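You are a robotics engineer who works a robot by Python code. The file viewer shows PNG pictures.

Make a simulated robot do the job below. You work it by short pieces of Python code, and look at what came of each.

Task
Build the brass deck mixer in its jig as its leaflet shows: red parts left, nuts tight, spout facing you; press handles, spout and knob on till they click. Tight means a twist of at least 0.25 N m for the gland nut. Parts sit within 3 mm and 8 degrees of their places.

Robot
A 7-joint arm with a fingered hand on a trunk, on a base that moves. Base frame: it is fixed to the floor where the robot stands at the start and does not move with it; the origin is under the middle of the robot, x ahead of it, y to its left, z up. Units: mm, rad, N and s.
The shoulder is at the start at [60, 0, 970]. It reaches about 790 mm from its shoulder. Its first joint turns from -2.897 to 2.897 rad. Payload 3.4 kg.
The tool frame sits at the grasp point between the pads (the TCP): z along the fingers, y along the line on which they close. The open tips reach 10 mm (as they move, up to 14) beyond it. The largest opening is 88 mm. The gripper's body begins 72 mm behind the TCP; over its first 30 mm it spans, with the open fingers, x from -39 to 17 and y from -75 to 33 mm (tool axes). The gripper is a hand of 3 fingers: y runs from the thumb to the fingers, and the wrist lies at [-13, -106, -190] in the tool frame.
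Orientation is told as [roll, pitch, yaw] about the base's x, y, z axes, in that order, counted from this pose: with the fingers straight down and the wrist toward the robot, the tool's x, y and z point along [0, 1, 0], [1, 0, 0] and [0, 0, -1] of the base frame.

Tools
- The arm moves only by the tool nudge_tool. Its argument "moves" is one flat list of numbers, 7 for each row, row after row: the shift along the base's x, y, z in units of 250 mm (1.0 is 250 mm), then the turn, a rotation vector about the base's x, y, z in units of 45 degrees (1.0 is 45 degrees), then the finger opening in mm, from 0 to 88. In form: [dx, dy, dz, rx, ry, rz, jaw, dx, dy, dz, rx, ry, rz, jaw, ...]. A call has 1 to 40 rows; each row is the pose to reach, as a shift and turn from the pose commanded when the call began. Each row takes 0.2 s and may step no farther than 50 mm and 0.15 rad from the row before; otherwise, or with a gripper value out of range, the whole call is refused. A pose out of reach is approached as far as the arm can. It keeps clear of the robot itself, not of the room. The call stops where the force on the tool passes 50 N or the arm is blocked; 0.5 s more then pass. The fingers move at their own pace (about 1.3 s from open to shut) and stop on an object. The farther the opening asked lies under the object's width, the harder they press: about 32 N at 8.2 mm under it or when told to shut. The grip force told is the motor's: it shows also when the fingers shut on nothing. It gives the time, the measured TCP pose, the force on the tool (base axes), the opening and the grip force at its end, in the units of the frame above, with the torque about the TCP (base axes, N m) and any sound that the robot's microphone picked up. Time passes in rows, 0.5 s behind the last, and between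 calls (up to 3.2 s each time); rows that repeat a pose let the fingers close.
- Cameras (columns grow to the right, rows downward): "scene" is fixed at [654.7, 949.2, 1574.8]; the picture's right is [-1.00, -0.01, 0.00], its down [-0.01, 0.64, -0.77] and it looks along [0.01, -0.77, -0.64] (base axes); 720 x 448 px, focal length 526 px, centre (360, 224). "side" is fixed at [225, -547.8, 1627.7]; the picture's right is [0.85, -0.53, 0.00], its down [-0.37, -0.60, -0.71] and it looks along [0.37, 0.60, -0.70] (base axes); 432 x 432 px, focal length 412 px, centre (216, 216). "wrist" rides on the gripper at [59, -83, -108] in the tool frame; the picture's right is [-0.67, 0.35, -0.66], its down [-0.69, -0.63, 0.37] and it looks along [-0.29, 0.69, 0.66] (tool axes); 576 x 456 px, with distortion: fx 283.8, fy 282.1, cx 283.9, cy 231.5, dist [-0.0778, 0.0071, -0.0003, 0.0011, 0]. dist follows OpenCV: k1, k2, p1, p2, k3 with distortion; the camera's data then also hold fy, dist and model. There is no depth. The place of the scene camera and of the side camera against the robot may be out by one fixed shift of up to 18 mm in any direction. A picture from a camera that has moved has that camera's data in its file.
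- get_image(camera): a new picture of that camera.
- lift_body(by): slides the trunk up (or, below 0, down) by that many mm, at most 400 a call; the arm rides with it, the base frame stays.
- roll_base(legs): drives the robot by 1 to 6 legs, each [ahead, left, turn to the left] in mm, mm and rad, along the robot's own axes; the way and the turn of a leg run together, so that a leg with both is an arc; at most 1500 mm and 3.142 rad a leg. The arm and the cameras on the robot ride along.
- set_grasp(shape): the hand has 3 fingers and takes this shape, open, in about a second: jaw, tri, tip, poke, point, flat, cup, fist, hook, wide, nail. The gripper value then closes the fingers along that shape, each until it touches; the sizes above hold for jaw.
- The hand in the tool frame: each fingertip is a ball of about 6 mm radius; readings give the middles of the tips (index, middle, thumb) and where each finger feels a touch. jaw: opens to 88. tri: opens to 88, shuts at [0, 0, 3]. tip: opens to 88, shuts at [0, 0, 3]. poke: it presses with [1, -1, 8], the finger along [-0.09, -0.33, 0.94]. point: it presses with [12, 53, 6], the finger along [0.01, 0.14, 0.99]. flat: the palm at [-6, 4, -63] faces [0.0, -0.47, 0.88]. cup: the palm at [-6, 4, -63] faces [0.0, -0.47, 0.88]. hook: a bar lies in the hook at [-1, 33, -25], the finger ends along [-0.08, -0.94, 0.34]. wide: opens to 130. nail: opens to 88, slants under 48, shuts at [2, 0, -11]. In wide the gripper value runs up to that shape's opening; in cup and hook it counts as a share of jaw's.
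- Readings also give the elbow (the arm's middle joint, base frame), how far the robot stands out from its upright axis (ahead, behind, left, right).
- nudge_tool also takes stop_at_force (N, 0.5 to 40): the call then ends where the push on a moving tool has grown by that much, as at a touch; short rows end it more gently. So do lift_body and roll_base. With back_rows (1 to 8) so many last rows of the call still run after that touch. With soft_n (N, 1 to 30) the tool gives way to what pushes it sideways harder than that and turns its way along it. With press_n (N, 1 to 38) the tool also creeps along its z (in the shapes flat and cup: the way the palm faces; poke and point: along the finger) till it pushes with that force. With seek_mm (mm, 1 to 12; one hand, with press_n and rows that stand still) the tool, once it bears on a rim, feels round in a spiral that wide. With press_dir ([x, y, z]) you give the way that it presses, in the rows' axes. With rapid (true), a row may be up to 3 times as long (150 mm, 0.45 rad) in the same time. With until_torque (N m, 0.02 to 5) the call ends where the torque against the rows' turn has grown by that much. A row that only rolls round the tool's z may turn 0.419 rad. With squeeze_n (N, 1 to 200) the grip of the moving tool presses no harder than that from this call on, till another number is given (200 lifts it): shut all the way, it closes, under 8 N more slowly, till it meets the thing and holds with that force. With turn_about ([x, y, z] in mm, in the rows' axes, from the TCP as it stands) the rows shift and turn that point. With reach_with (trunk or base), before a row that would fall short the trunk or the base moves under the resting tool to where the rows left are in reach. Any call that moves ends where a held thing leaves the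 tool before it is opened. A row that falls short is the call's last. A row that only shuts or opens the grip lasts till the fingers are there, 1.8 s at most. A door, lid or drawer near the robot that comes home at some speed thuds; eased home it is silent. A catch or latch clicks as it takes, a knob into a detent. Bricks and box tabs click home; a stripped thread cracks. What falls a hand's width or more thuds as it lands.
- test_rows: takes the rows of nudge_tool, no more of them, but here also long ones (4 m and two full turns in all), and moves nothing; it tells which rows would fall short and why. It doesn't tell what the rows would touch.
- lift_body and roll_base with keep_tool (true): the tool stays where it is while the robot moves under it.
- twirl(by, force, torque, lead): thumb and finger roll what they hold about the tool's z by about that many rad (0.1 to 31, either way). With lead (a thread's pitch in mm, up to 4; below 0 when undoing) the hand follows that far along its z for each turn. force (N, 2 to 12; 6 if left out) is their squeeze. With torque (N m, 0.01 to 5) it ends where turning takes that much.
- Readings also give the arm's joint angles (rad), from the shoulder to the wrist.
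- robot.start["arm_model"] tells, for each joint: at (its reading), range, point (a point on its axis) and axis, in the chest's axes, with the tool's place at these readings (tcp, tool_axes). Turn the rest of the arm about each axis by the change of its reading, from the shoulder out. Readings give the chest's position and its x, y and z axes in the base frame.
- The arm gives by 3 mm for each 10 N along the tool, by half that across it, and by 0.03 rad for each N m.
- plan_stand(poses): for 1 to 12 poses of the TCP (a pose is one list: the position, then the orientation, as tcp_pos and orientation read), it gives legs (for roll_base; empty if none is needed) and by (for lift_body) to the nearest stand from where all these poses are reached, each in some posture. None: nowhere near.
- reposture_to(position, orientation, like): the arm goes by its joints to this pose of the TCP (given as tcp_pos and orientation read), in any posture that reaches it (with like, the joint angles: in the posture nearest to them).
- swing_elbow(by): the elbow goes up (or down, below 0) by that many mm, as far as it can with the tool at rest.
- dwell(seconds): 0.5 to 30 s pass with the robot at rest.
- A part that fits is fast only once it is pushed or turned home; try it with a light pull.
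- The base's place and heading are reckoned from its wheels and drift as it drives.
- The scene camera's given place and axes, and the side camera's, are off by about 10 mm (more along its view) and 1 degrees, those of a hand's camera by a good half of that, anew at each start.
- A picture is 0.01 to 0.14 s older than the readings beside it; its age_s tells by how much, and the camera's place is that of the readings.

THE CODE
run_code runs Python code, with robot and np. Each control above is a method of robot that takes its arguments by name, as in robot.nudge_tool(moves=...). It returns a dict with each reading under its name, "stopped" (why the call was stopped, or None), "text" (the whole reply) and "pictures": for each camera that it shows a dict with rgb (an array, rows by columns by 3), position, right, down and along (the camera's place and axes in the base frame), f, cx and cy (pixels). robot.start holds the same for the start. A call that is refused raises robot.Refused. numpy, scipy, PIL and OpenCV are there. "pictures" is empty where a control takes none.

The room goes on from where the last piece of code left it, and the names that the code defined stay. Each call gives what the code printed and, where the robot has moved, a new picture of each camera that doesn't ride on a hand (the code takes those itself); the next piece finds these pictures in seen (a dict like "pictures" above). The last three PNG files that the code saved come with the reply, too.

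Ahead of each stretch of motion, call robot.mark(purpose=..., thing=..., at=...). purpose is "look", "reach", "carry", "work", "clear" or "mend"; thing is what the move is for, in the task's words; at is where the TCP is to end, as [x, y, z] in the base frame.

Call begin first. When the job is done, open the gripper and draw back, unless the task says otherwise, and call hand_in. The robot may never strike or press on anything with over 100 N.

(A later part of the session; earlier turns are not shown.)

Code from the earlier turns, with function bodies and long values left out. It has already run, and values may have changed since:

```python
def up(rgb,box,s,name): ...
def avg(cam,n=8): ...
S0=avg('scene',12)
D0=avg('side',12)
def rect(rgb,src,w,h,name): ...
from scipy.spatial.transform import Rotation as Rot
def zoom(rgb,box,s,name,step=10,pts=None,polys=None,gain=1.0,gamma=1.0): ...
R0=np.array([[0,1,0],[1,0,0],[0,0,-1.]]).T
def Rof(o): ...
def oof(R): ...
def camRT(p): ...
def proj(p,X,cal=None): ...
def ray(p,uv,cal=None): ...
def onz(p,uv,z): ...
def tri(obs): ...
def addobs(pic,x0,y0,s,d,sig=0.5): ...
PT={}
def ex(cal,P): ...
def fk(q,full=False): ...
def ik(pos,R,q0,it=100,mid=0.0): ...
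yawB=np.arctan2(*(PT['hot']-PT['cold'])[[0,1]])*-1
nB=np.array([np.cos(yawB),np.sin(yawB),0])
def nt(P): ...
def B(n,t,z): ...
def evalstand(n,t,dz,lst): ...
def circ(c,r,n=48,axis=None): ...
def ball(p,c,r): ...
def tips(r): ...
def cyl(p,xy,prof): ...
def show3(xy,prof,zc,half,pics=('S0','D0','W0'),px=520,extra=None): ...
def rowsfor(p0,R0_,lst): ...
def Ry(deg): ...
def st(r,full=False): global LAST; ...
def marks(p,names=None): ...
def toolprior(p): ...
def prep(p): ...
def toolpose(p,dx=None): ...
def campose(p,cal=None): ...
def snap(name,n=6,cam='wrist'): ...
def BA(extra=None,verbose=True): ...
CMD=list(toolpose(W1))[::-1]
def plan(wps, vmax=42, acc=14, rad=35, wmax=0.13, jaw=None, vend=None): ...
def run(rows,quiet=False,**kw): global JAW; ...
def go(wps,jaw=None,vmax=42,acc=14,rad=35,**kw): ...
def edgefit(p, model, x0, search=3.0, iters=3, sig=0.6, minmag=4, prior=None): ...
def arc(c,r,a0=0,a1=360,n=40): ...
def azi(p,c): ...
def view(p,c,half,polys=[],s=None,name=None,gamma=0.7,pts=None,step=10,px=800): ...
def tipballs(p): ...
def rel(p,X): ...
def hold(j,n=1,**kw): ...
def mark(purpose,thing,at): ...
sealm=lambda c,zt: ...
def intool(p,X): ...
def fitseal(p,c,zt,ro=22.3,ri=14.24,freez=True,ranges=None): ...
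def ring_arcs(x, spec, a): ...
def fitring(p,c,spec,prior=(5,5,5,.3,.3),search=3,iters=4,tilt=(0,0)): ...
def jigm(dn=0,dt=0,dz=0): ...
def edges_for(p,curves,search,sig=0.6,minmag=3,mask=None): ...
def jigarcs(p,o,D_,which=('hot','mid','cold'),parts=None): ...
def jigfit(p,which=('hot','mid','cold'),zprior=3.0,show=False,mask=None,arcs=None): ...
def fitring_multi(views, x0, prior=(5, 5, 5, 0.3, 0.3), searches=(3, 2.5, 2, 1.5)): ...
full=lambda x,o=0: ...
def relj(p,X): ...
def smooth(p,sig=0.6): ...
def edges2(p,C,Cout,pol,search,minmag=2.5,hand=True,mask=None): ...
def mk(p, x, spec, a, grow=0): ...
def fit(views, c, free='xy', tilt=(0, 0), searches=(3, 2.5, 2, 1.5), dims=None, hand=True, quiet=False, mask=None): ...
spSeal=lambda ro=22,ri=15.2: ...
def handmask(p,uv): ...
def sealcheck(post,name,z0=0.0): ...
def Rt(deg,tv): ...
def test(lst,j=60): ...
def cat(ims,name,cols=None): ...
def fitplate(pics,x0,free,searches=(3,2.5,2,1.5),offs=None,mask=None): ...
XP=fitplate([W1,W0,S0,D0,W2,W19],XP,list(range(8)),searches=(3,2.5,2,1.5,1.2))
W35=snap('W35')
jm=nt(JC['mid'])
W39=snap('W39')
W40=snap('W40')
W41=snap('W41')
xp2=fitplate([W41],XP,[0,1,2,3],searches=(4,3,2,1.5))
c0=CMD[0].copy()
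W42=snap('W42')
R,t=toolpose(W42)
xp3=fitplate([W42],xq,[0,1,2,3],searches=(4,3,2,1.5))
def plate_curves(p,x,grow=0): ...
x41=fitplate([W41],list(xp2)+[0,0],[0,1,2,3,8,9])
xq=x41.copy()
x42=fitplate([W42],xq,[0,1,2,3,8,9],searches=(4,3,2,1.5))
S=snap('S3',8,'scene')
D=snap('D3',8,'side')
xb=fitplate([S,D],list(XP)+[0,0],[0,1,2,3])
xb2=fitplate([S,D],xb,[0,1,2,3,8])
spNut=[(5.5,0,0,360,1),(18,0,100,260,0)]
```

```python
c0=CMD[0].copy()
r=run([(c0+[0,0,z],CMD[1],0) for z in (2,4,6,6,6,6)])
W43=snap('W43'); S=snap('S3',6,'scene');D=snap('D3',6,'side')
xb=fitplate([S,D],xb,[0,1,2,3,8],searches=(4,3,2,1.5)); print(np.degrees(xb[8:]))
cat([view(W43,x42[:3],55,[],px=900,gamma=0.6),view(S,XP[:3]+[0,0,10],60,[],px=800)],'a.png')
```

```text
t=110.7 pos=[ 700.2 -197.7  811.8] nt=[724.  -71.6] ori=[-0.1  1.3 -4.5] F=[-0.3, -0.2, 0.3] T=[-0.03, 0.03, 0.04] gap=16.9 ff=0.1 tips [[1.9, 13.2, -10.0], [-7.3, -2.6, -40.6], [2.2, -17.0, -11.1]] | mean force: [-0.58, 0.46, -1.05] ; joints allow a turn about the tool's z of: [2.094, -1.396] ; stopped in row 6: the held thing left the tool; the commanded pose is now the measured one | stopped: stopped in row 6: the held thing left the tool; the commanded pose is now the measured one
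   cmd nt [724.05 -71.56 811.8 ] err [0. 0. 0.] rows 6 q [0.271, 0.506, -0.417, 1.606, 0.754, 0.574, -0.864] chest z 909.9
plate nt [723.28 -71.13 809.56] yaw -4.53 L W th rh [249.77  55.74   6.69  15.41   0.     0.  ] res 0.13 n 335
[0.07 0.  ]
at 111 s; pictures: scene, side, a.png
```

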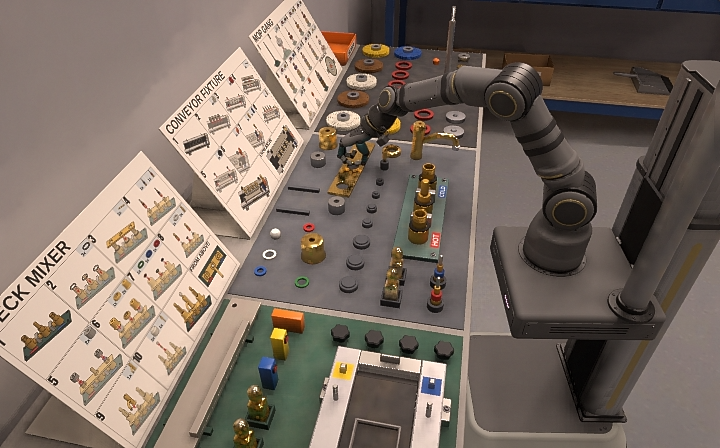

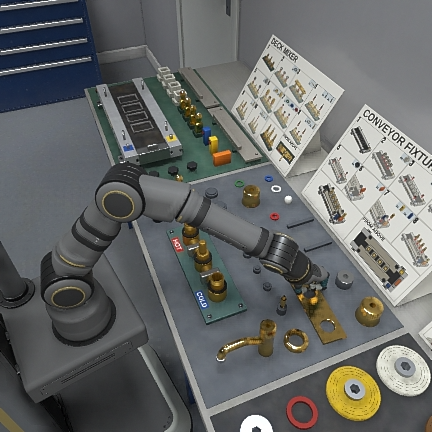

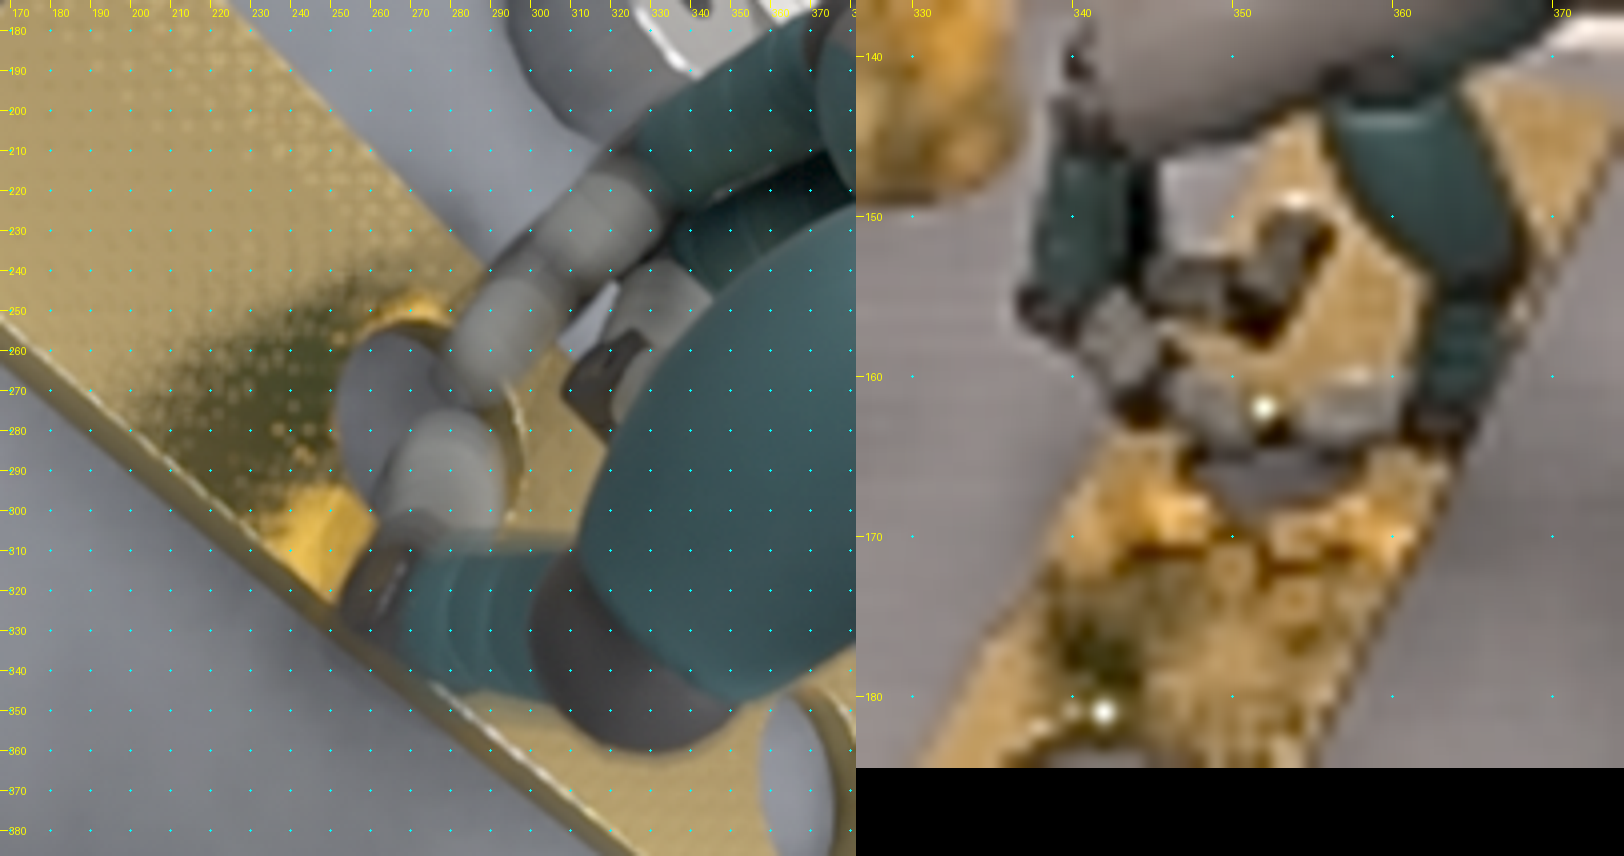

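```python
mark('mend','deck plate (slipped from the nails)',XP[:3]+[0,0,2])
ypl=np.degrees(xb[3]-yawB)
r=run([(CMD[0]+[0,0,6],Ry(ypl),20),(CMD[0]+[0,0,13],Ry(ypl),50)])
r=st(robot.set_grasp(shape='jaw')); JAW=88
r=run([(CMD[0]+B(-0.5,1.2,-z),CMD[1],63) for z in (1,3,5,6,6)])
W44=snap('W44')
xp2=fitplate([W44],xb,[0,1,2,3],searches=(4,3,2,1.5)); print('in tool',intool(W44,xp2[:3]))
```

```text
t=112.4 pos=[ 700.9 -199.3  825.5] nt=[725. -73.] ori=[-0.1 -0.2 -4.7] F=[-0.1, -0.6, 0.5] T=[-0.03, -0.05, -0.02] gap=50.5 ff=0.0 tips [[-0.6, 30.2, -9.5], [-7.3, -2.6, -40.6], [0.6, -31.6, -10.2]] | joints allow a turn about the tool's z of: [2.094, -1.396] | stopped: None
   cmd nt [724.05 -71.56 824.8 ] err [ 0.7 -1.6  0.7] rows 2 q [0.272, 0.475, -0.417, 1.614, 0.754, 0.574, -0.867] chest z 909.8
t=113.3 pos=[ 700.9 -199.4  825.4] nt=[725.  -73.1] ori=[-0.1 -0.2 -4.7] F=[0.3, -0.3, -0.5] T=[0.01, 0.0, -0.01] gap=81.0 ff=0.0 tips [[6.2, 49.6, 1.8], [-8.2, 45.6, 3.9], [1.6, -48.8, 1.9]] |  | stopped: None
t=115.0 pos=[ 701.1 -197.   819.7] nt=[724.8 -70.7] ori=[-0.1 -0.2 -4.7] F=[0.0, 0.6, 0.3] T=[-0.03, -0.01, -0.01] gap=63.3 ff=0.0 tips [[5.2, 37.0, 4.3], [-8.9, 38.4, 3.3], [-0.1, -37.7, 2.0]] | joints allow a turn about the tool's z of: [2.094, -1.396] | stopped: None
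   cmd nt [723.55 -70.36 818.8 ] err [ 1.18 -0.57  0.9 ] rows 5 q [0.278, 0.482, -0.408, 1.621, 0.764, 0.56, -0.878] chest z 909.8
plate nt [724.62 -72.02 811.14] yaw -4.69 L W th rh [249.77  55.74   6.69  15.41   0.     0.  ] res 0.13 n 208
in tool [-1.03 -0.    8.04]
at 115 s; pictures: scene, side
```

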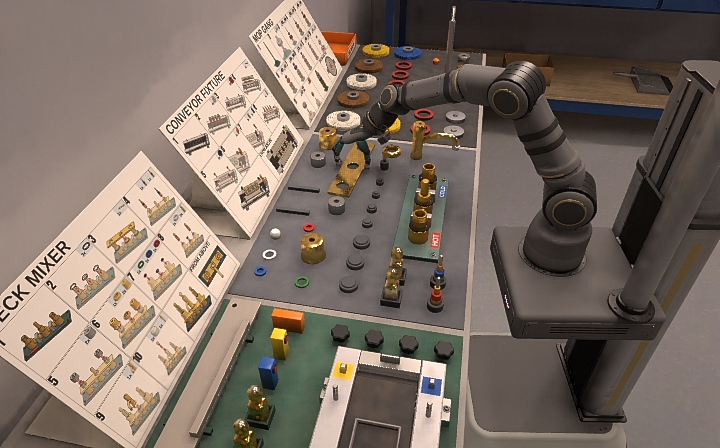

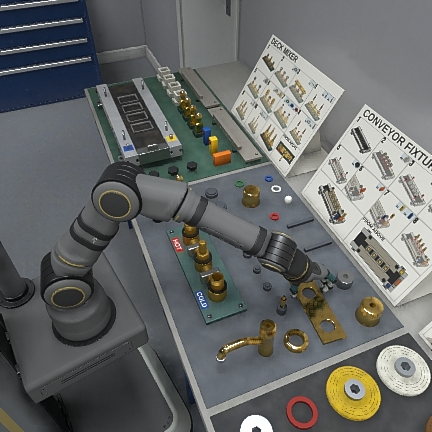

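```python
r=run([(CMD[0]+[0,0,-min(z,5)],CMD[1],63) for z in (3,5,5,5,5)],press_n=8)
r=hold(0,8,squeeze_n=3,press_n=10)
r=hold(0,7,squeeze_n=200,press_n=8)
W45=snap('W45')
x45=fitplate([W45],xp2,[0,1,2,3,8,9],searches=(3,2,1.5)); print('in tool',intool(W45,x45[:3]),np.degrees(x45[8:]))
S=snap('S3',4,'scene')
cat([view(W45,x45[:3],55,tipballs(W45),px=900,gamma=0.6),view(S,XP[:3]+[0,0,10],60,[],px=800)],'a.png')
```

```text
t=116.3 pos=[ 700.6 -197.   813. ] nt=[724.3 -70.8] ori=[-0.2 -0.4 -4.6] F=[0.4, 0.8, 9.8] T=[-0.03, -0.01, 0.02] gap=63.1 ff=0.2 tips [[5.2, 37.0, 4.3], [-9.2, 37.1, 3.0], [-0.1, -37.7, 2.0]] | mean force: [0.45, 0.55, 10.87] ; touch: [[8.0, 41.3, 10.3], [-7.6, 36.6, 10.3], [3.1, -42.5, 9.7]] ; joints allow a turn about the tool's z of: [2.094, -1.396] | stopped: None
   cmd nt [724.32 -70.8  813.  ] err [0. 0. 0.] rows 5 q [0.291, 0.494, -0.389, 1.63, 0.785, 0.538, -0.902] chest z 908.0
t=118.2 pos=[ 700.3 -196.8  813.2] nt=[724.  -70.7] ori=[-0.1 -0.4 -4.6] F=[-1.1, -0.2, 9.3] T=[0.01, -0.02, -0.02] gap=55.1 ff=2.9 tips [[5.6, 33.2, 3.4], [-9.2, 37.1, 3.0], [0.2, -33.4, 1.4]] | mean force: [-0.7, 0.32, 9.72] ; touch: [[7.8, 35.2, 9.3], [-7.2, 36.6, 10.8], [3.4, -38.0, 9.2]] ; joints allow a turn about the tool's z of: [2.094, -1.396] | stopped: None
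   cmd nt [723.99 -70.65 813.2 ] err [0. 0. 0.] rows 8 q [0.291, 0.492, -0.389, 1.632, 0.784, 0.538, -0.901] chest z 907.9
t=119.8 pos=[ 701.5 -197.   812.5] nt=[725.2 -70.6] ori=[-0.1 -0.2 -4.5] F=[-1.8, 0.6, 9.6] T=[0.08, 0.1, 0.08] gap=41.5 ff=32.0 tips [[4.0, 32.0, 3.7], [-10.0, 31.9, 3.0], [-0.7, -29.8, 2.9]] | mean force: [-1.88, 0.87, 8.14] ; touch: [[4.0, 29.0, 4.5], [-10.1, 28.6, 2.8], [0.5, -28.9, 3.5]] ; joints allow a turn about the tool's z of: [2.094, -1.396] | stopped: None
   cmd nt [725.2  -70.64 812.5 ] err [0. 0. 0.] rows 7 q [0.29, 0.492, -0.391, 1.628, 0.78, 0.543, -0.899] chest z 908.0
plate nt [724.37 -72.47 811.06] yaw -4.65 L W th rh [249.77  55.74   6.69  15.41   0.    -0.01] res 0.12 n 201
in tool [-1.7   0.53  1.2 ] [ 0.08 -0.37]
at 120 s; pictures: scene, side, a.png
```

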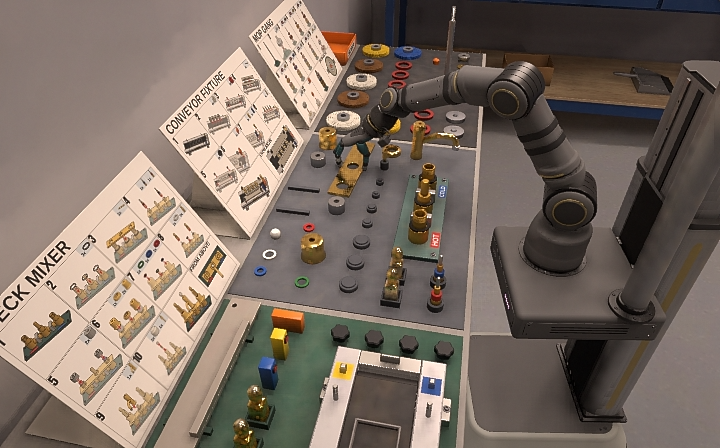

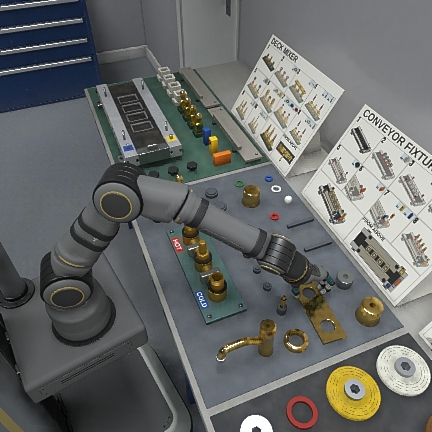

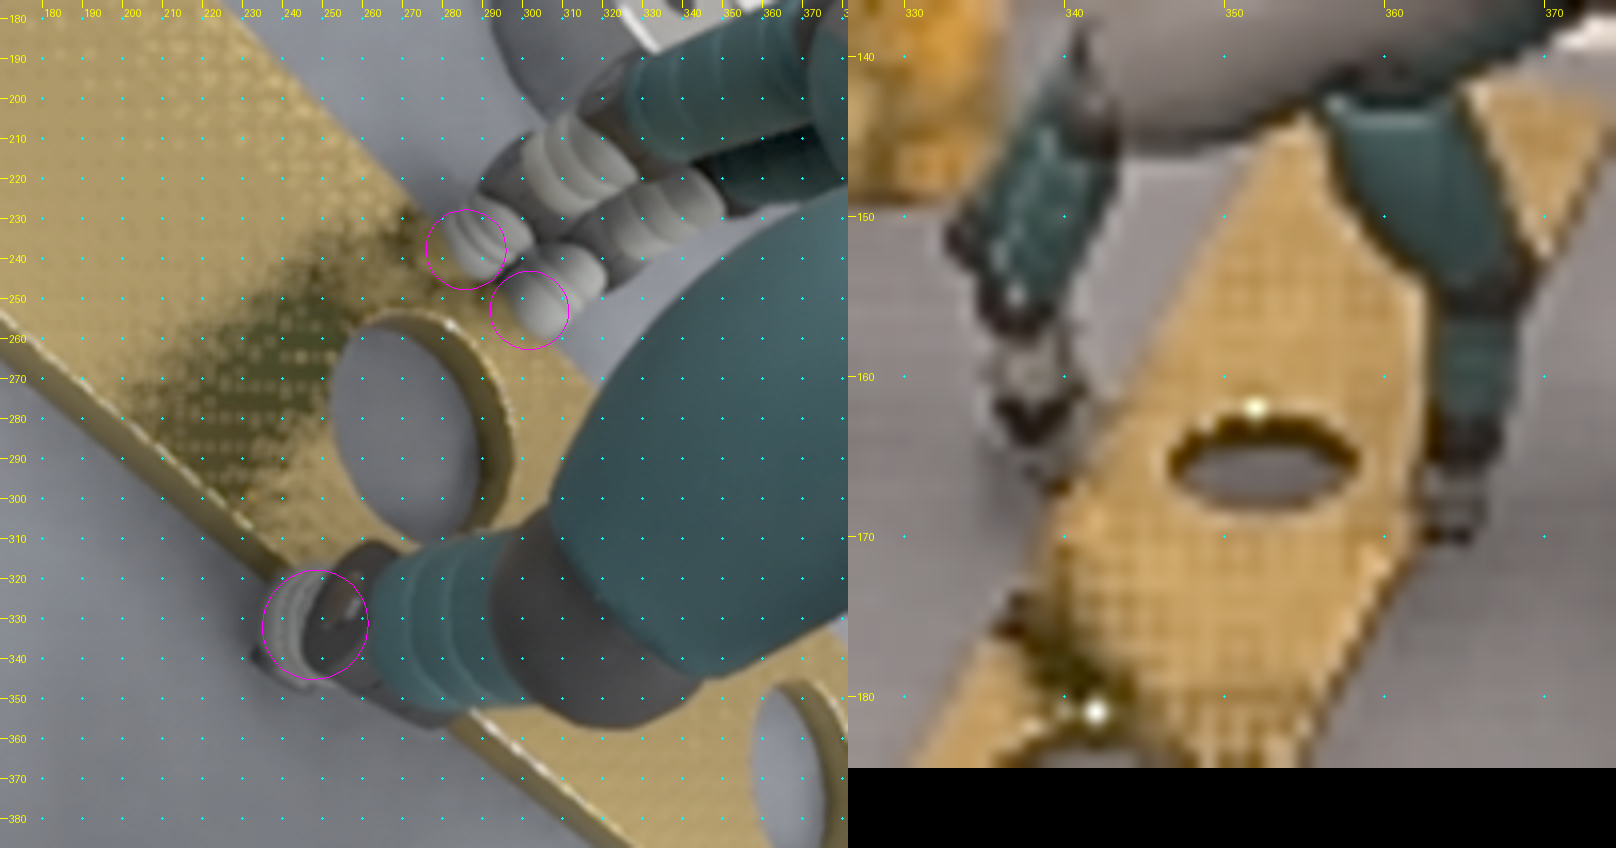

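```python
mark('carry','deck plate',B(jm[0],jm[1],860))
c0=CMD[0].copy()
r=run([(c0+[0,0,z],CMD[1],0) for z in (1.5,3.5,5,5)])
W46=snap('W46')
xq=x45.copy(); xq[2]+=2
x46=fitplate([W46],xq,[0,1,2,3,8,9],searches=(4,3,2,1.5)); print('in tool',intool(W46,x46[:3]),np.degrees(x46[8:]))
S=snap('S3',4,'scene');D=snap('D3',4,'side'); xb=fitplate([S,D],xq,[0,1,2,3,8],searches=(4,3,2,1.5))
```

```text
t=120.9 pos=[ 701.3 -197.2  812.8] nt=[725.  -70.9] ori=[-0.1 -0.1 -4.5] F=[0.5, 3.2, -1.7] T=[0.03, 0.02, 0.04] gap=41.3 ff=31.7 tips [[4.0, 32.0, 3.7], [-10.0, 31.9, 3.0], [-0.8, -30.4, 3.3]] | touch: [[4.0, 29.1, 2.9], [-9.7, 29.6, 2.8], [0.1, -26.8, 2.7]] ; joints allow a turn about the tool's z of: [2.094, -1.396] | stopped: None
   cmd nt [725.2  -70.64 817.5 ] err [-0.2 -0.2 -4.7] rows 4 q [0.29, 0.489, -0.393, 1.63, 0.777, 0.548, -0.897] chest z 909.4
plate nt [724.86 -72.26 811.31] yaw -4.67 L W th rh [249.77  55.74   6.69  15.41   0.    -0.01] res 0.12 n 202
in tool [-1.44  0.61  1.39] [ 0.1  -0.38]
plate nt [723.12 -71.19 809.76] yaw -4.52 L W th rh [249.77  55.74   6.69  15.41   0.    -0.01] res 0.13 n 326
at 121 s; pictures: scene, side
```

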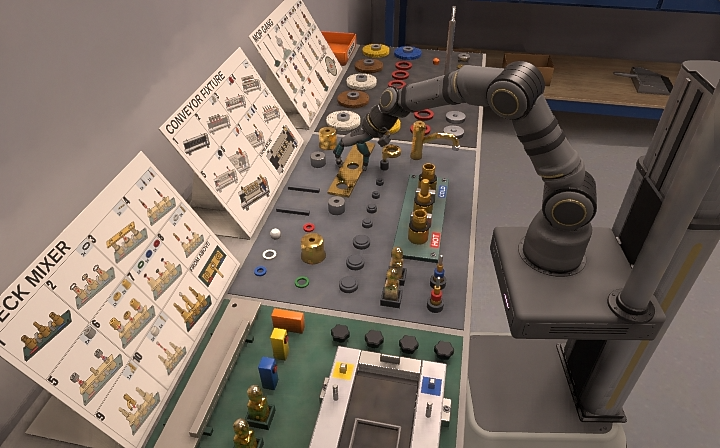

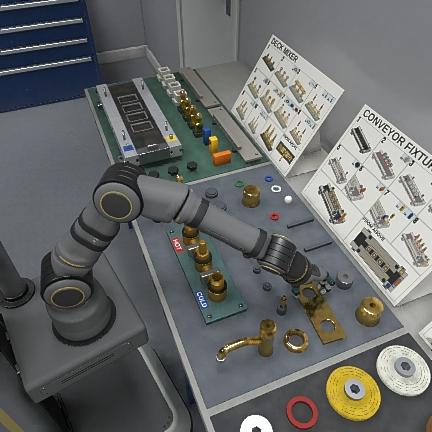

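```python
c0=CMD[0].copy()
r=run([(c0+[0,0,z],CMD[1],0) for z in (1.5,3.5,5,5,5)])
W47=snap('W47')
xq=x45.copy(); xq[2]+=2
x47=fitplate([W47],xq,[0,1,2,3,8,9],searches=(4,3,2,1.5)); print('in tool',intool(W47,x47[:3]),np.degrees(x47[8:]))
S=snap('S3',4,'scene');D=snap('D3',4,'side'); xb=fitplate([S,D],xq,[0,1,2,3,8],searches=(4,3,2,1.5))
```

```text
t=122.1 pos=[ 702.9 -198.3  816.9] nt=[726.8 -71.7] ori=[ 0.1 -0.1 -4.7] F=[0.0, 0.1, -7.0] T=[0.02, -0.03, 0.02] gap=40.9 ff=32.2 tips [[4.0, 32.0, 3.7], [-10.0, 31.9, 3.0], [-1.1, -29.6, 3.1]] | mean force: [-0.39, 0.19, -7.71] ; touch: [[3.9, 29.9, 3.0], [-10.0, 29.2, 2.5], [-0.6, -27.2, 3.0]] ; joints allow a turn about the tool's z of: [2.094, -1.396] | stopped: None
   cmd nt [725.2  -70.64 822.5 ] err [ 1.4 -1.3 -5.6] rows 5 q [0.284, 0.485, -0.4, 1.625, 0.768, 0.553, -0.883] chest z 909.5
plate nt [724.76 -73.17 813.98] yaw -4.63 L W th rh [249.77  55.74   6.69  15.41   0.02  -0.  ] res 0.35 n 147
in tool [-1.65 -0.56  1.99] [ 1.32 -0.18]
plate nt [723.59 -72.06 813.42] yaw -4.76 L W th rh [249.77  55.74   6.69  15.41   0.03  -0.01] res 0.15 n 322
at 122 s; pictures: scene, side
```

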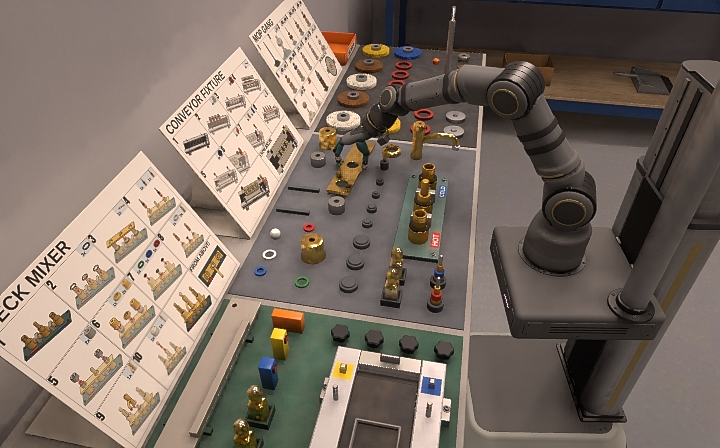

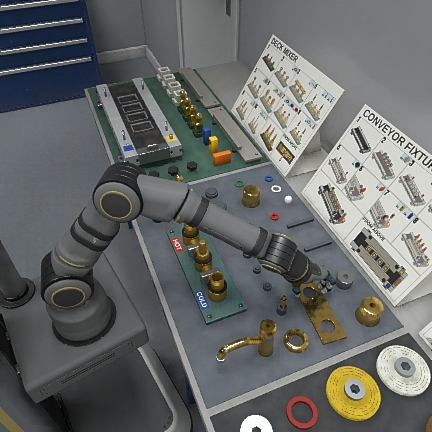

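```python
c0=CMD[0].copy()
r=run([(c0+[0,0,z],CMD[1],0) for z in (2,5,8,10,10,10,10)])
W48=snap('W48')
xq=x47.copy(); xq[2]+=9.5
x48=fitplate([W48],xq,[0,1,2,3,8,9],searches=(6,5,4,3,2,1.5)); print('in tool',intool(W48,x48[:3]),np.degrees(x48[8:]))
S=snap('S3',4,'scene');D=snap('D3',4,'side'); xb=fitplate([S,D],x48,[0,1,2,3,8],searches=(4,3,2,1.5)); print(np.degrees(xb[8:]))
zoom(W48['rgb'],(40,80,460,456),3,'a.png',step=0,gamma=0.7,polys=[proj(W48,b) for b in plate_curves(W48,x48)])
```

```text
t=123.6 pos=[ 702.1 -197.8  829.2] nt=[725.9 -71.3] ori=[ 0.1 -0.1 -4.7] F=[0.4, 0.8, -7.3] T=[0.01, 0.02, 0.01] gap=41.0 ff=32.0 tips [[7.4, 30.7, 2.9], [-8.8, 32.9, 2.8], [-2.4, -29.8, 1.7]] | mean force: [0.09, 0.04, -7.85] ; touch: [[7.0, 29.1, 2.7], [-8.8, 29.6, 2.8], [-2.1, -26.9, 2.0]] ; joints allow a turn about the tool's z of: [2.094, -1.396] | stopped: None
   cmd nt [725.2  -70.64 832.5 ] err [ 0.6 -0.8 -3.3] rows 7 q [0.269, 0.469, -0.419, 1.606, 0.737, 0.585, -0.845] chest z 909.5
plate nt [725.87 -72.58 826.8 ] yaw -1.78 L W th rh [249.77  55.74   6.69  15.41   0.05  -0.01] res 0.34 n 191
in tool [-1.29  0.61  2.2 ] [ 2.73 -0.71]
plate nt [723.4  -72.55 827.51] yaw -1.05 L W th rh [249.77  55.74   6.69  15.41   0.05  -0.01] res 0.24 n 298
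[ 3.06 -0.71]
at 124 s; pictures: scene, side, a.png
```

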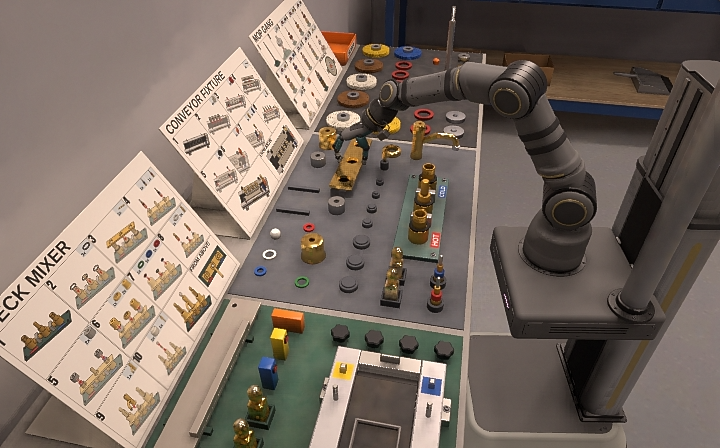

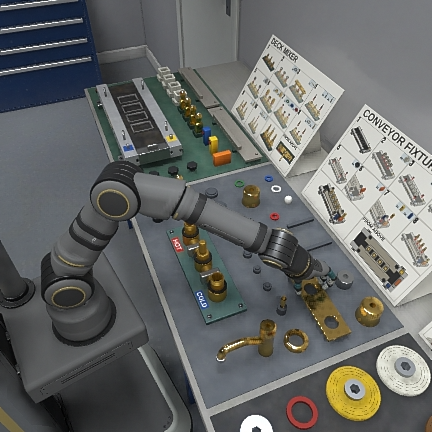

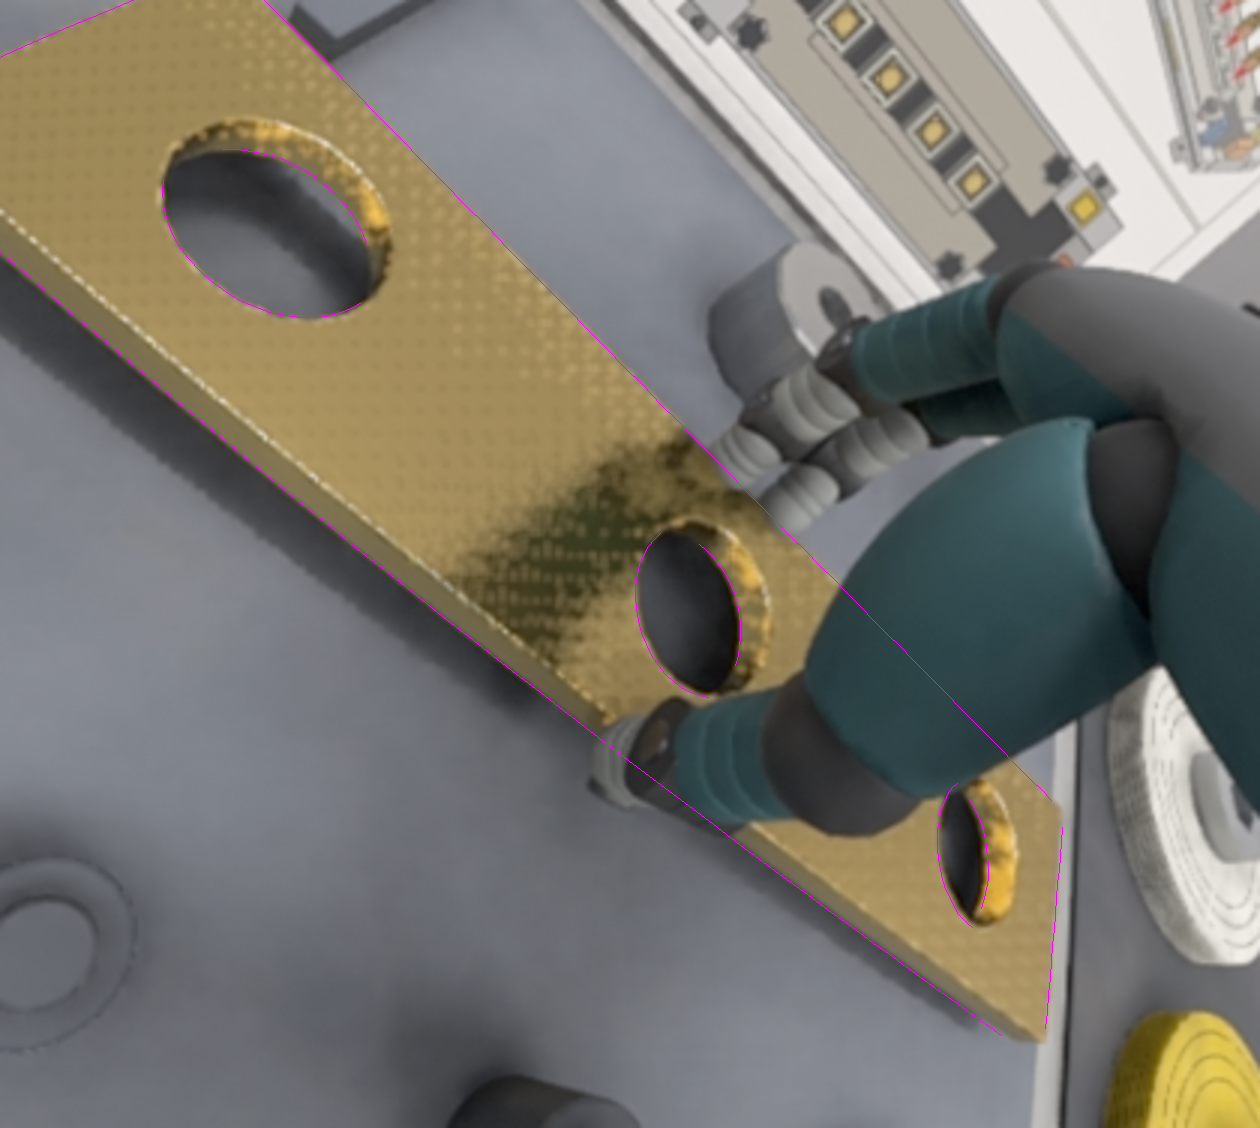

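```python
xq=x48.copy()
for i in range(5):
    p=snap('tmp',2); xq=fitplate([p],xq,[0,1,2,3,8,9],searches=(4,3,2,1.5)); print('   in tool',intool(p,xq[:3]),np.degrees(xq[8:]))
    for k in range(8): rr=robot.get_image(camera='side')
print(rr.get('time_s'),rr['text'][:400])
```

```text
plate nt [725.86 -72.61 826.8 ] yaw -1.78 L W th rh [249.77  55.74   6.69  15.41   0.05  -0.01] res 0.33 n 185
   in tool [-1.32  0.6   2.2 ] [ 2.75 -0.66]
plate nt [726.37 -72.5  826.64] yaw -1.63 L W th rh [249.77  55.74   6.69  15.41   0.05  -0.01] res 0.29 n 191
   in tool [-1.17  1.1   2.36] [ 2.72 -0.33]
plate nt [726.5  -72.49 826.63] yaw -1.54 L W th rh [249.77  55.74   6.69  15.41   0.05  -0.01] res 0.27 n 186
   in tool [-1.15  1.23  2.37] [ 2.71 -0.3 ]
plate nt [726.27 -73.02 826.97] yaw -1.35 L W th rh [249.77  55.74   6.69  15.41   0.05   0.  ] res 0.26 n 184
   in tool [-1.69  1.04  2.03] [2.99 0.17]
plate nt [726.34 -72.95 826.93] yaw -1.34 L W th rh [249.77  55.74   6.69  15.41   0.05   0.  ] res 0.24 n 185
   in tool [-1.62  1.11  2.08] [2.95 0.17]
None taken
at 124 s; pictures: none, as the robot has not moved
```

```python
for p,x_ in ((W35,XP),(W44,xp2),(W45,x45),(W48,x48)):
    xx=list(x_[:8])+[0,0] if len(x_)==8 else x_
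    xx=fitplate([p],xx,list(range(10)),searches=(3,2,1.5,1.2)); print('   in tool',intool(p,xx[:3]),np.degrees(xx[8:]))
x48b=xx
zoom(W48['rgb'],(0,40,300,340),5,'a.png',step=0,gamma=0.7,polys=[proj(W48,b) for b in plate_curves(W48,x48b)])
```

```text
plate nt [725.33 -73.   811.53] yaw -4.54 L W th rh [249.83  55.82   7.15  15.72   0.     0.  ] res 0.07 n 204
   in tool [-0.62  1.84 30.23] [0.1  0.11]
plate nt [724.73 -72.15 811.25] yaw -4.66 L W th rh [249.7   55.71   7.22  15.72   0.    -0.  ] res 0.07 n 206
   in tool [-1.15  0.13  7.93] [ 0.14 -0.  ]
plate nt [724.57 -72.55 811.16] yaw -4.66 L W th rh [249.84  55.83   7.22  15.77   0.     0.  ] res 0.07 n 201
   in tool [-1.76  0.73  1.1 ] [0.07 0.15]
plate nt [726.59 -72.99 826.23] yaw -1.70 L W th rh [251.11  56.07   6.65  15.78   0.05  -0.  ] res 0.24 n 179
   in tool [-1.63  1.36  2.78] [ 2.75 -0.19]
at 124 s; pictures: a.png
```

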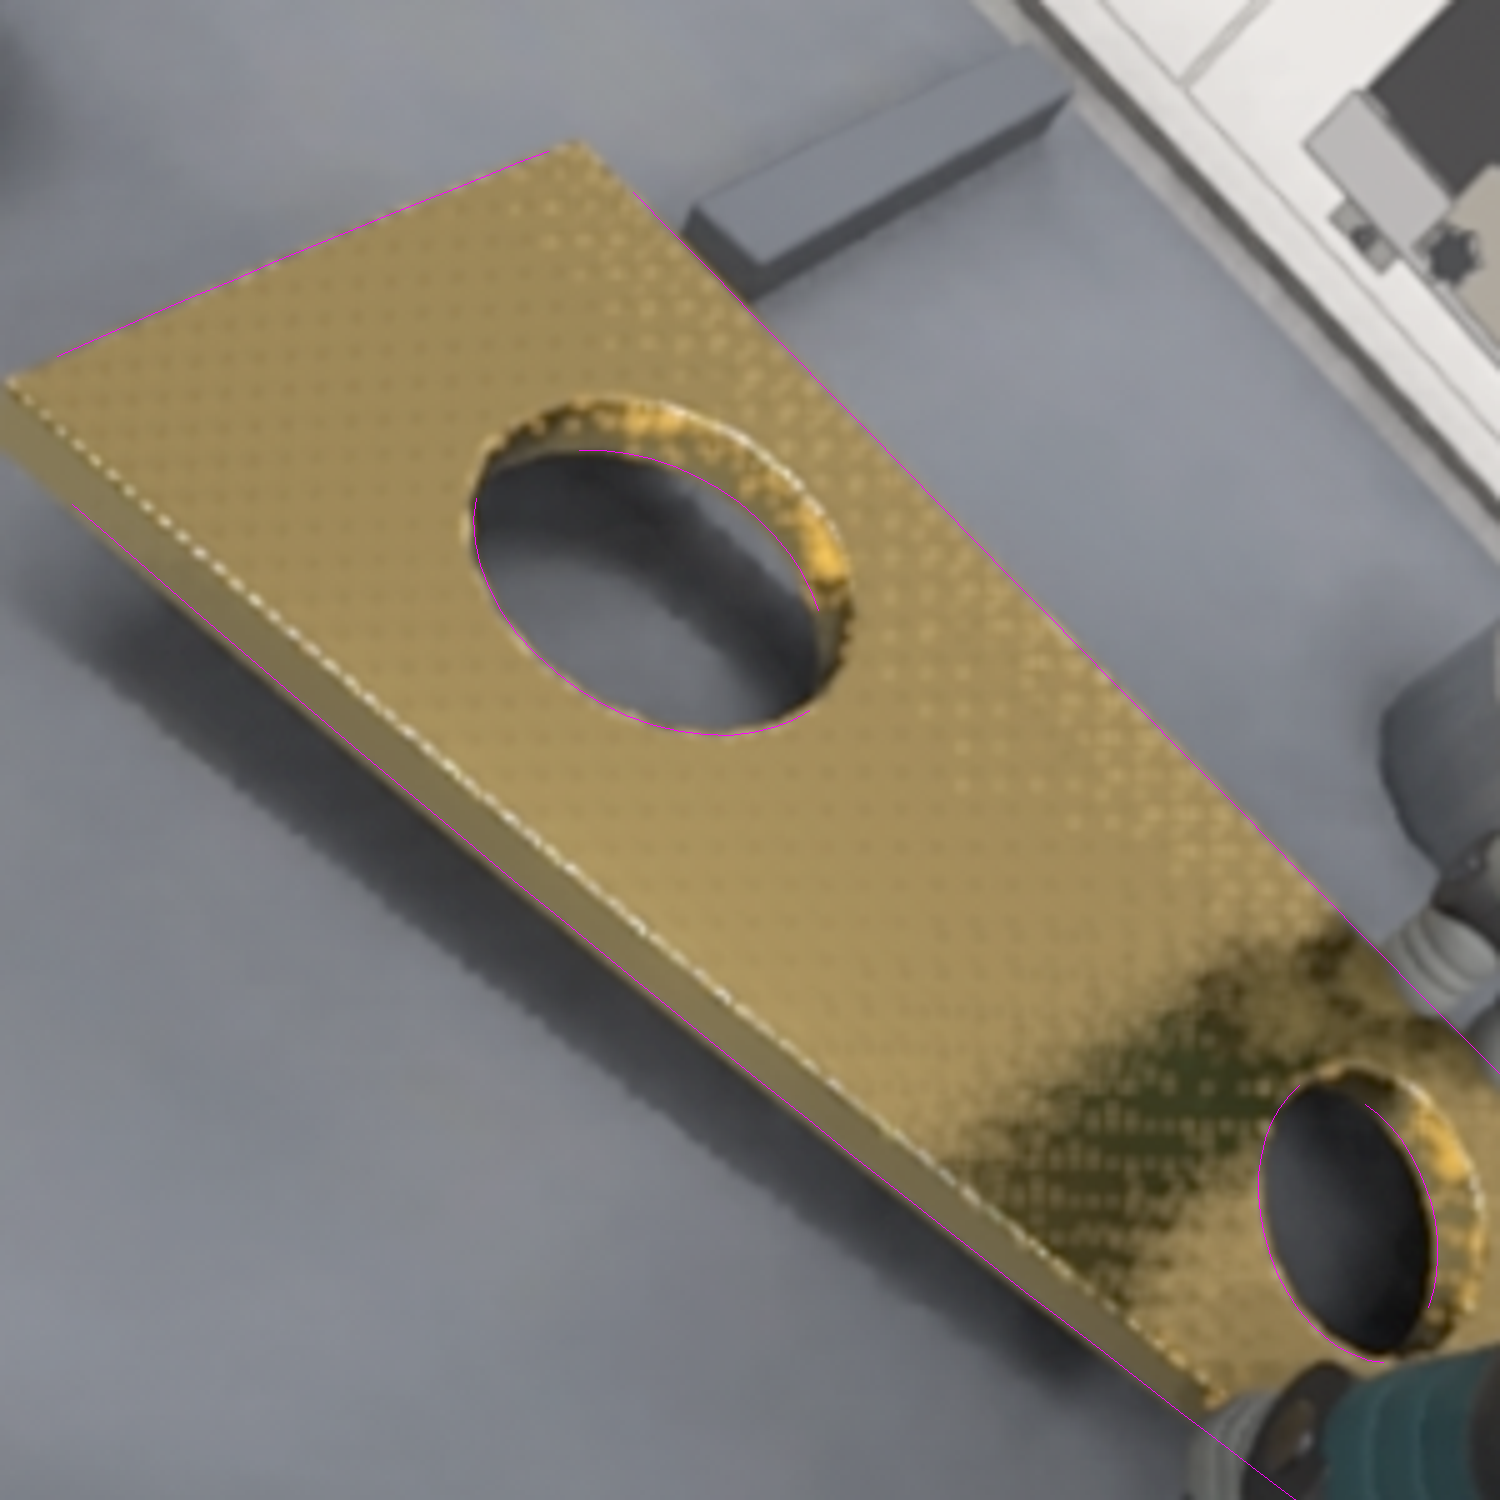

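```python
BRASS=np.array([-0.72,0.05,0.69]); PD=[249.8,55.8,7.2,15.73]
def pfit(p,x0,se=(4,3,2,1.5,1.2)):
    xx=np.array(list(x0[:4])+PD+list(x0[8:10])); xx=fitplate([p],xx,[0,1,2,3,8,9],searches=se)
    R,t=toolpose(p); Q=Rot.from_euler('z',xx[3]).as_matrix()@Rot.from_rotvec([xx[8],xx[9],0]).as_matrix()
    print('   in tool',intool(p,xx[:3]),'tilt',np.degrees(xx[8:]),'rel rot',np.degrees(Rot.from_matrix(R0@R.T@Q).as_rotvec())); return xx
for p,x_ in ((W45,x45),(W46,x46),(W47,x47),(W48,x48)): xq=pfit(p,x_)
r=st(robot.dwell(seconds=1.5))
W49=snap('W49'); x49=pfit(W49,xq)
```

```text
plate nt [724.58 -72.53 811.24] yaw -4.65 L W th rh [249.8   55.8    7.2   15.73   0.     0.  ] res 0.08 n 201
   in tool [-1.74  0.74  1.02] tilt [0.07 0.09] rel rot [ 0.16  0.35 -0.12]
plate nt [725.1  -72.31 811.46] yaw -4.68 L W th rh [249.8   55.8    7.2   15.73   0.     0.  ] res 0.07 n 202
   in tool [-1.47  0.86  1.24] tilt [0.07 0.07] rel rot [ 0.13  0.23 -0.16]
plate nt [726.03 -73.44 814.09] yaw -5.24 L W th rh [249.8   55.8    7.2   15.73   0.02  -0.  ] res 0.09 n 201
   in tool [-1.82  0.72  1.88] tilt [ 1.37 -0.16] rel rot [ 1.35 -0.03 -0.55]
plate nt [726.17 -72.97 827.01] yaw -1.41 L W th rh [249.8   55.8    7.2   15.73   0.05   0.  ] res 0.18 n 194
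   in tool [-1.65  0.94  2.  ] tilt [2.97 0.27] rel rot [2.94 0.55 3.28]
t=125.1 pos=[ 702.  -197.8  829. ] nt=[725.8 -71.3] ori=[ 0.1 -0.1 -4.7] F=[0.8, -0.5, -7.6] T=[0.03, 0.02, -0.02] gap=41.0 ff=32.1 tips [[5.1, 31.7, 4.5], [-9.1, 31.6, 3.4], [2.3, -30.5, 2.6]] | mean force: [0.17, -0.03, -7.73] ; touch: [[6.4, 28.9, 4.5], [-9.1, 29.7, 3.1], [1.5, -26.7, 2.6]] | stopped: None
plate nt [726.52 -70.96 826.45] yaw -4.26 L W th rh [249.8   55.8    7.2   15.73   0.06   0.01] res 0.36 n 82
   in tool [0.38 1.24 2.37] tilt [3.45 0.76] rel rot [3.44 0.96 0.43]
at 125 s; pictures: scene, side
```

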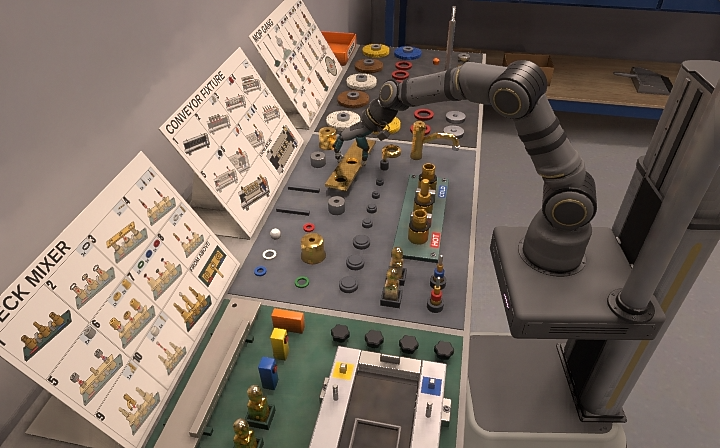

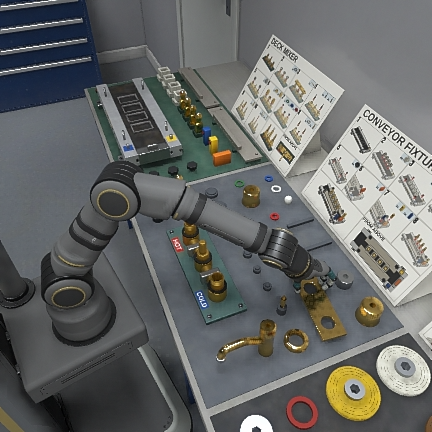

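```python
best=None
for yw in (-10,-8,-6,-4):
    xq=x48.copy(); xq[3]=yawB+np.radians(yw); xx=pfit(W49,xq,se=(8,6,4,3,2,1.5,1.2))
    if yw==-8: x49=xx
zoom(W49['rgb'],(0,40,460,456),3,'a.png',step=0,gamma=0.7,polys=[proj(W49,b) for b in plate_curves(W49,x49)])
```

```text
plate nt [726.12 -71.03 826.69] yaw -6.15 L W th rh [249.8   55.8    7.2   15.73   0.06   0.  ] res 0.18 n 197
   in tool [0.28 0.85 2.12] tilt [3.53 0.18] rel rot [ 3.52  0.32 -1.46]
plate nt [726.12 -71.03 826.69] yaw -6.15 L W th rh [249.8   55.8    7.2   15.73   0.06   0.  ] res 0.18 n 197
   in tool [0.28 0.85 2.13] tilt [3.53 0.18] rel rot [ 3.52  0.32 -1.46]
plate nt [726.12 -71.03 826.69] yaw -6.15 L W th rh [249.8   55.8    7.2   15.73   0.06   0.  ] res 0.18 n 197
   in tool [0.28 0.85 2.12] tilt [3.53 0.18] rel rot [ 3.52  0.32 -1.46]
plate nt [726.13 -71.04 826.69] yaw -6.15 L W th rh [249.8   55.8    7.2   15.73   0.06   0.  ] res 0.18 n 197
   in tool [0.28 0.85 2.13] tilt [3.53 0.17] rel rot [ 3.52  0.32 -1.46]
at 125 s; pictures: a.png
```

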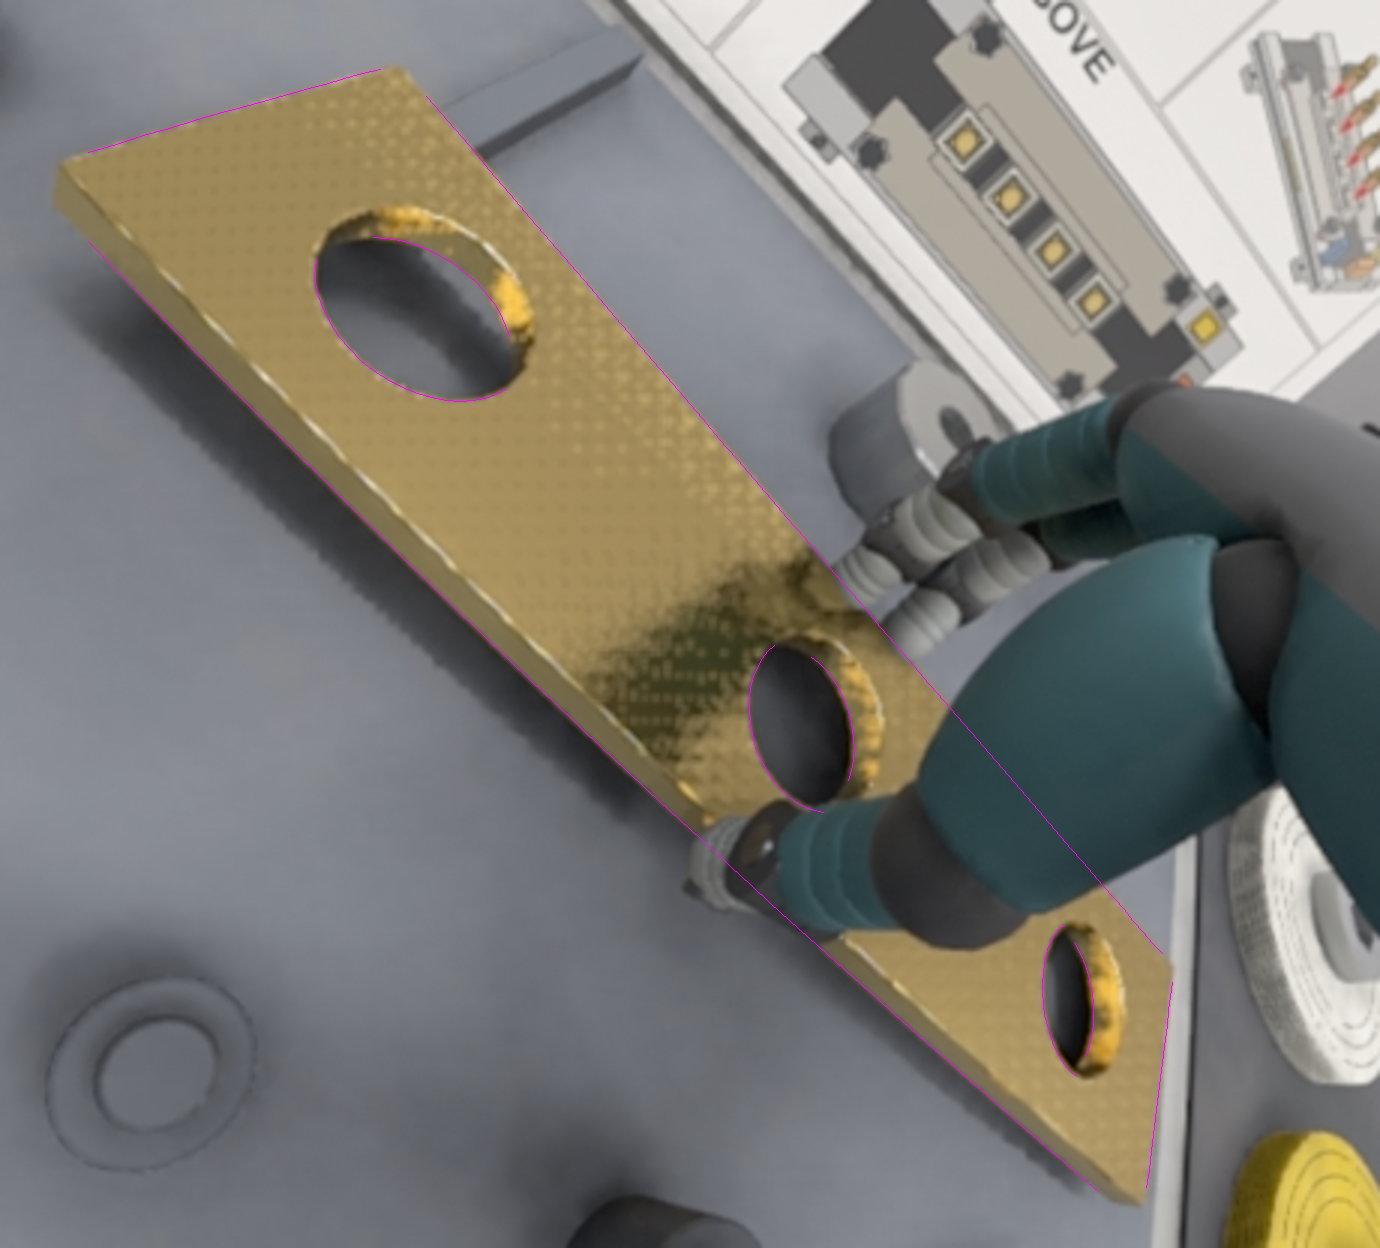

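```python
Rl=Rot.from_rotvec(nB*np.radians(-3.6)).as_matrix()@Ry(-0.9)
tgt=B(522.8,94.3,904)
r=go([(B(724,-55,892),None,45),(B(650,60,932),Rl,60),(tgt+[0,0,27],None,14),(tgt,)],vmax=38,acc=9)
W50=snap('W50'); R,t=toolpose(W50)
xq=x49.copy(); xq[:3]=t+R@np.array([-0.7,0.9,2.3]); xq[8:]=0
res_=[]
for yw in (-3,0,3):
    xq[3]=yawB+np.radians(yw); res_.append(pfit(W50,xq,se=(8,6,4,3,2,1.5,1.2)))
x50=res_[1]
zoom(W50['rgb'],(0,40,460,456),3,'a.png',step=0,gamma=0.7,polys=[proj(W50,b) for b in plate_curves(W50,x50)])
```

```text
t=126.4 pos=[ 701.6 -181.1  869. ] nt=[722.5 -55. ] ori=[-0.1 -0.3 -4.5] F=[0.1, 0.0, 0.1] T=[0.02, 0.03, 0.02] gap=9.0 ff=32.0 tips [[5.3, 1.4, -0.7], [-9.5, 6.5, 0.2], [-0.3, 11.0, -8.0]] | joints allow a turn about the tool's z of: [2.094, -1.396] ; stopped in row 5: the held thing left the tool; the commanded pose is now the measured one | stopped: stopped in row 5: the held thing left the tool; the commanded pose is now the measured one
   cmd nt [722.51 -54.97 869.  ] err [0. 0. 0.] rows 13 q [0.188, 0.387, -0.473, 1.6, 0.63, 0.644, -0.723] chest z 909.5
plate nt [720.47 -54.69 866.69] yaw -2.33 L W th rh [249.8   55.8    7.2   15.73   0.02   0.27] res 0.12 n 11
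   in tool [ 0.76 -0.66  1.26] tilt [ 1.1  15.28] rel rot [ 0.9  15.68  2.15]
plate nt [684.46 -33.77 907.47] yaw 5.52 L W th rh [249.8   55.8    7.2   15.73   0.13   0.89] res 0.10 n 18
   in tool [ 18.74 -37.92 -39.8 ] tilt [ 7.25 51.17] rel rot [ 2.88 52.04  9.34]
plate nt [700.88 -45.92 878.97] yaw 10.91 L W th rh [249.8   55.8    7.2   15.73   0.33   0.9 ] res 0.05 n 80
   in tool [  7.96 -20.79 -11.16] tilt [18.83 51.35] rel rot [11.95 53.93 14.21]
at 127 s; pictures: scene, side, a.png
```

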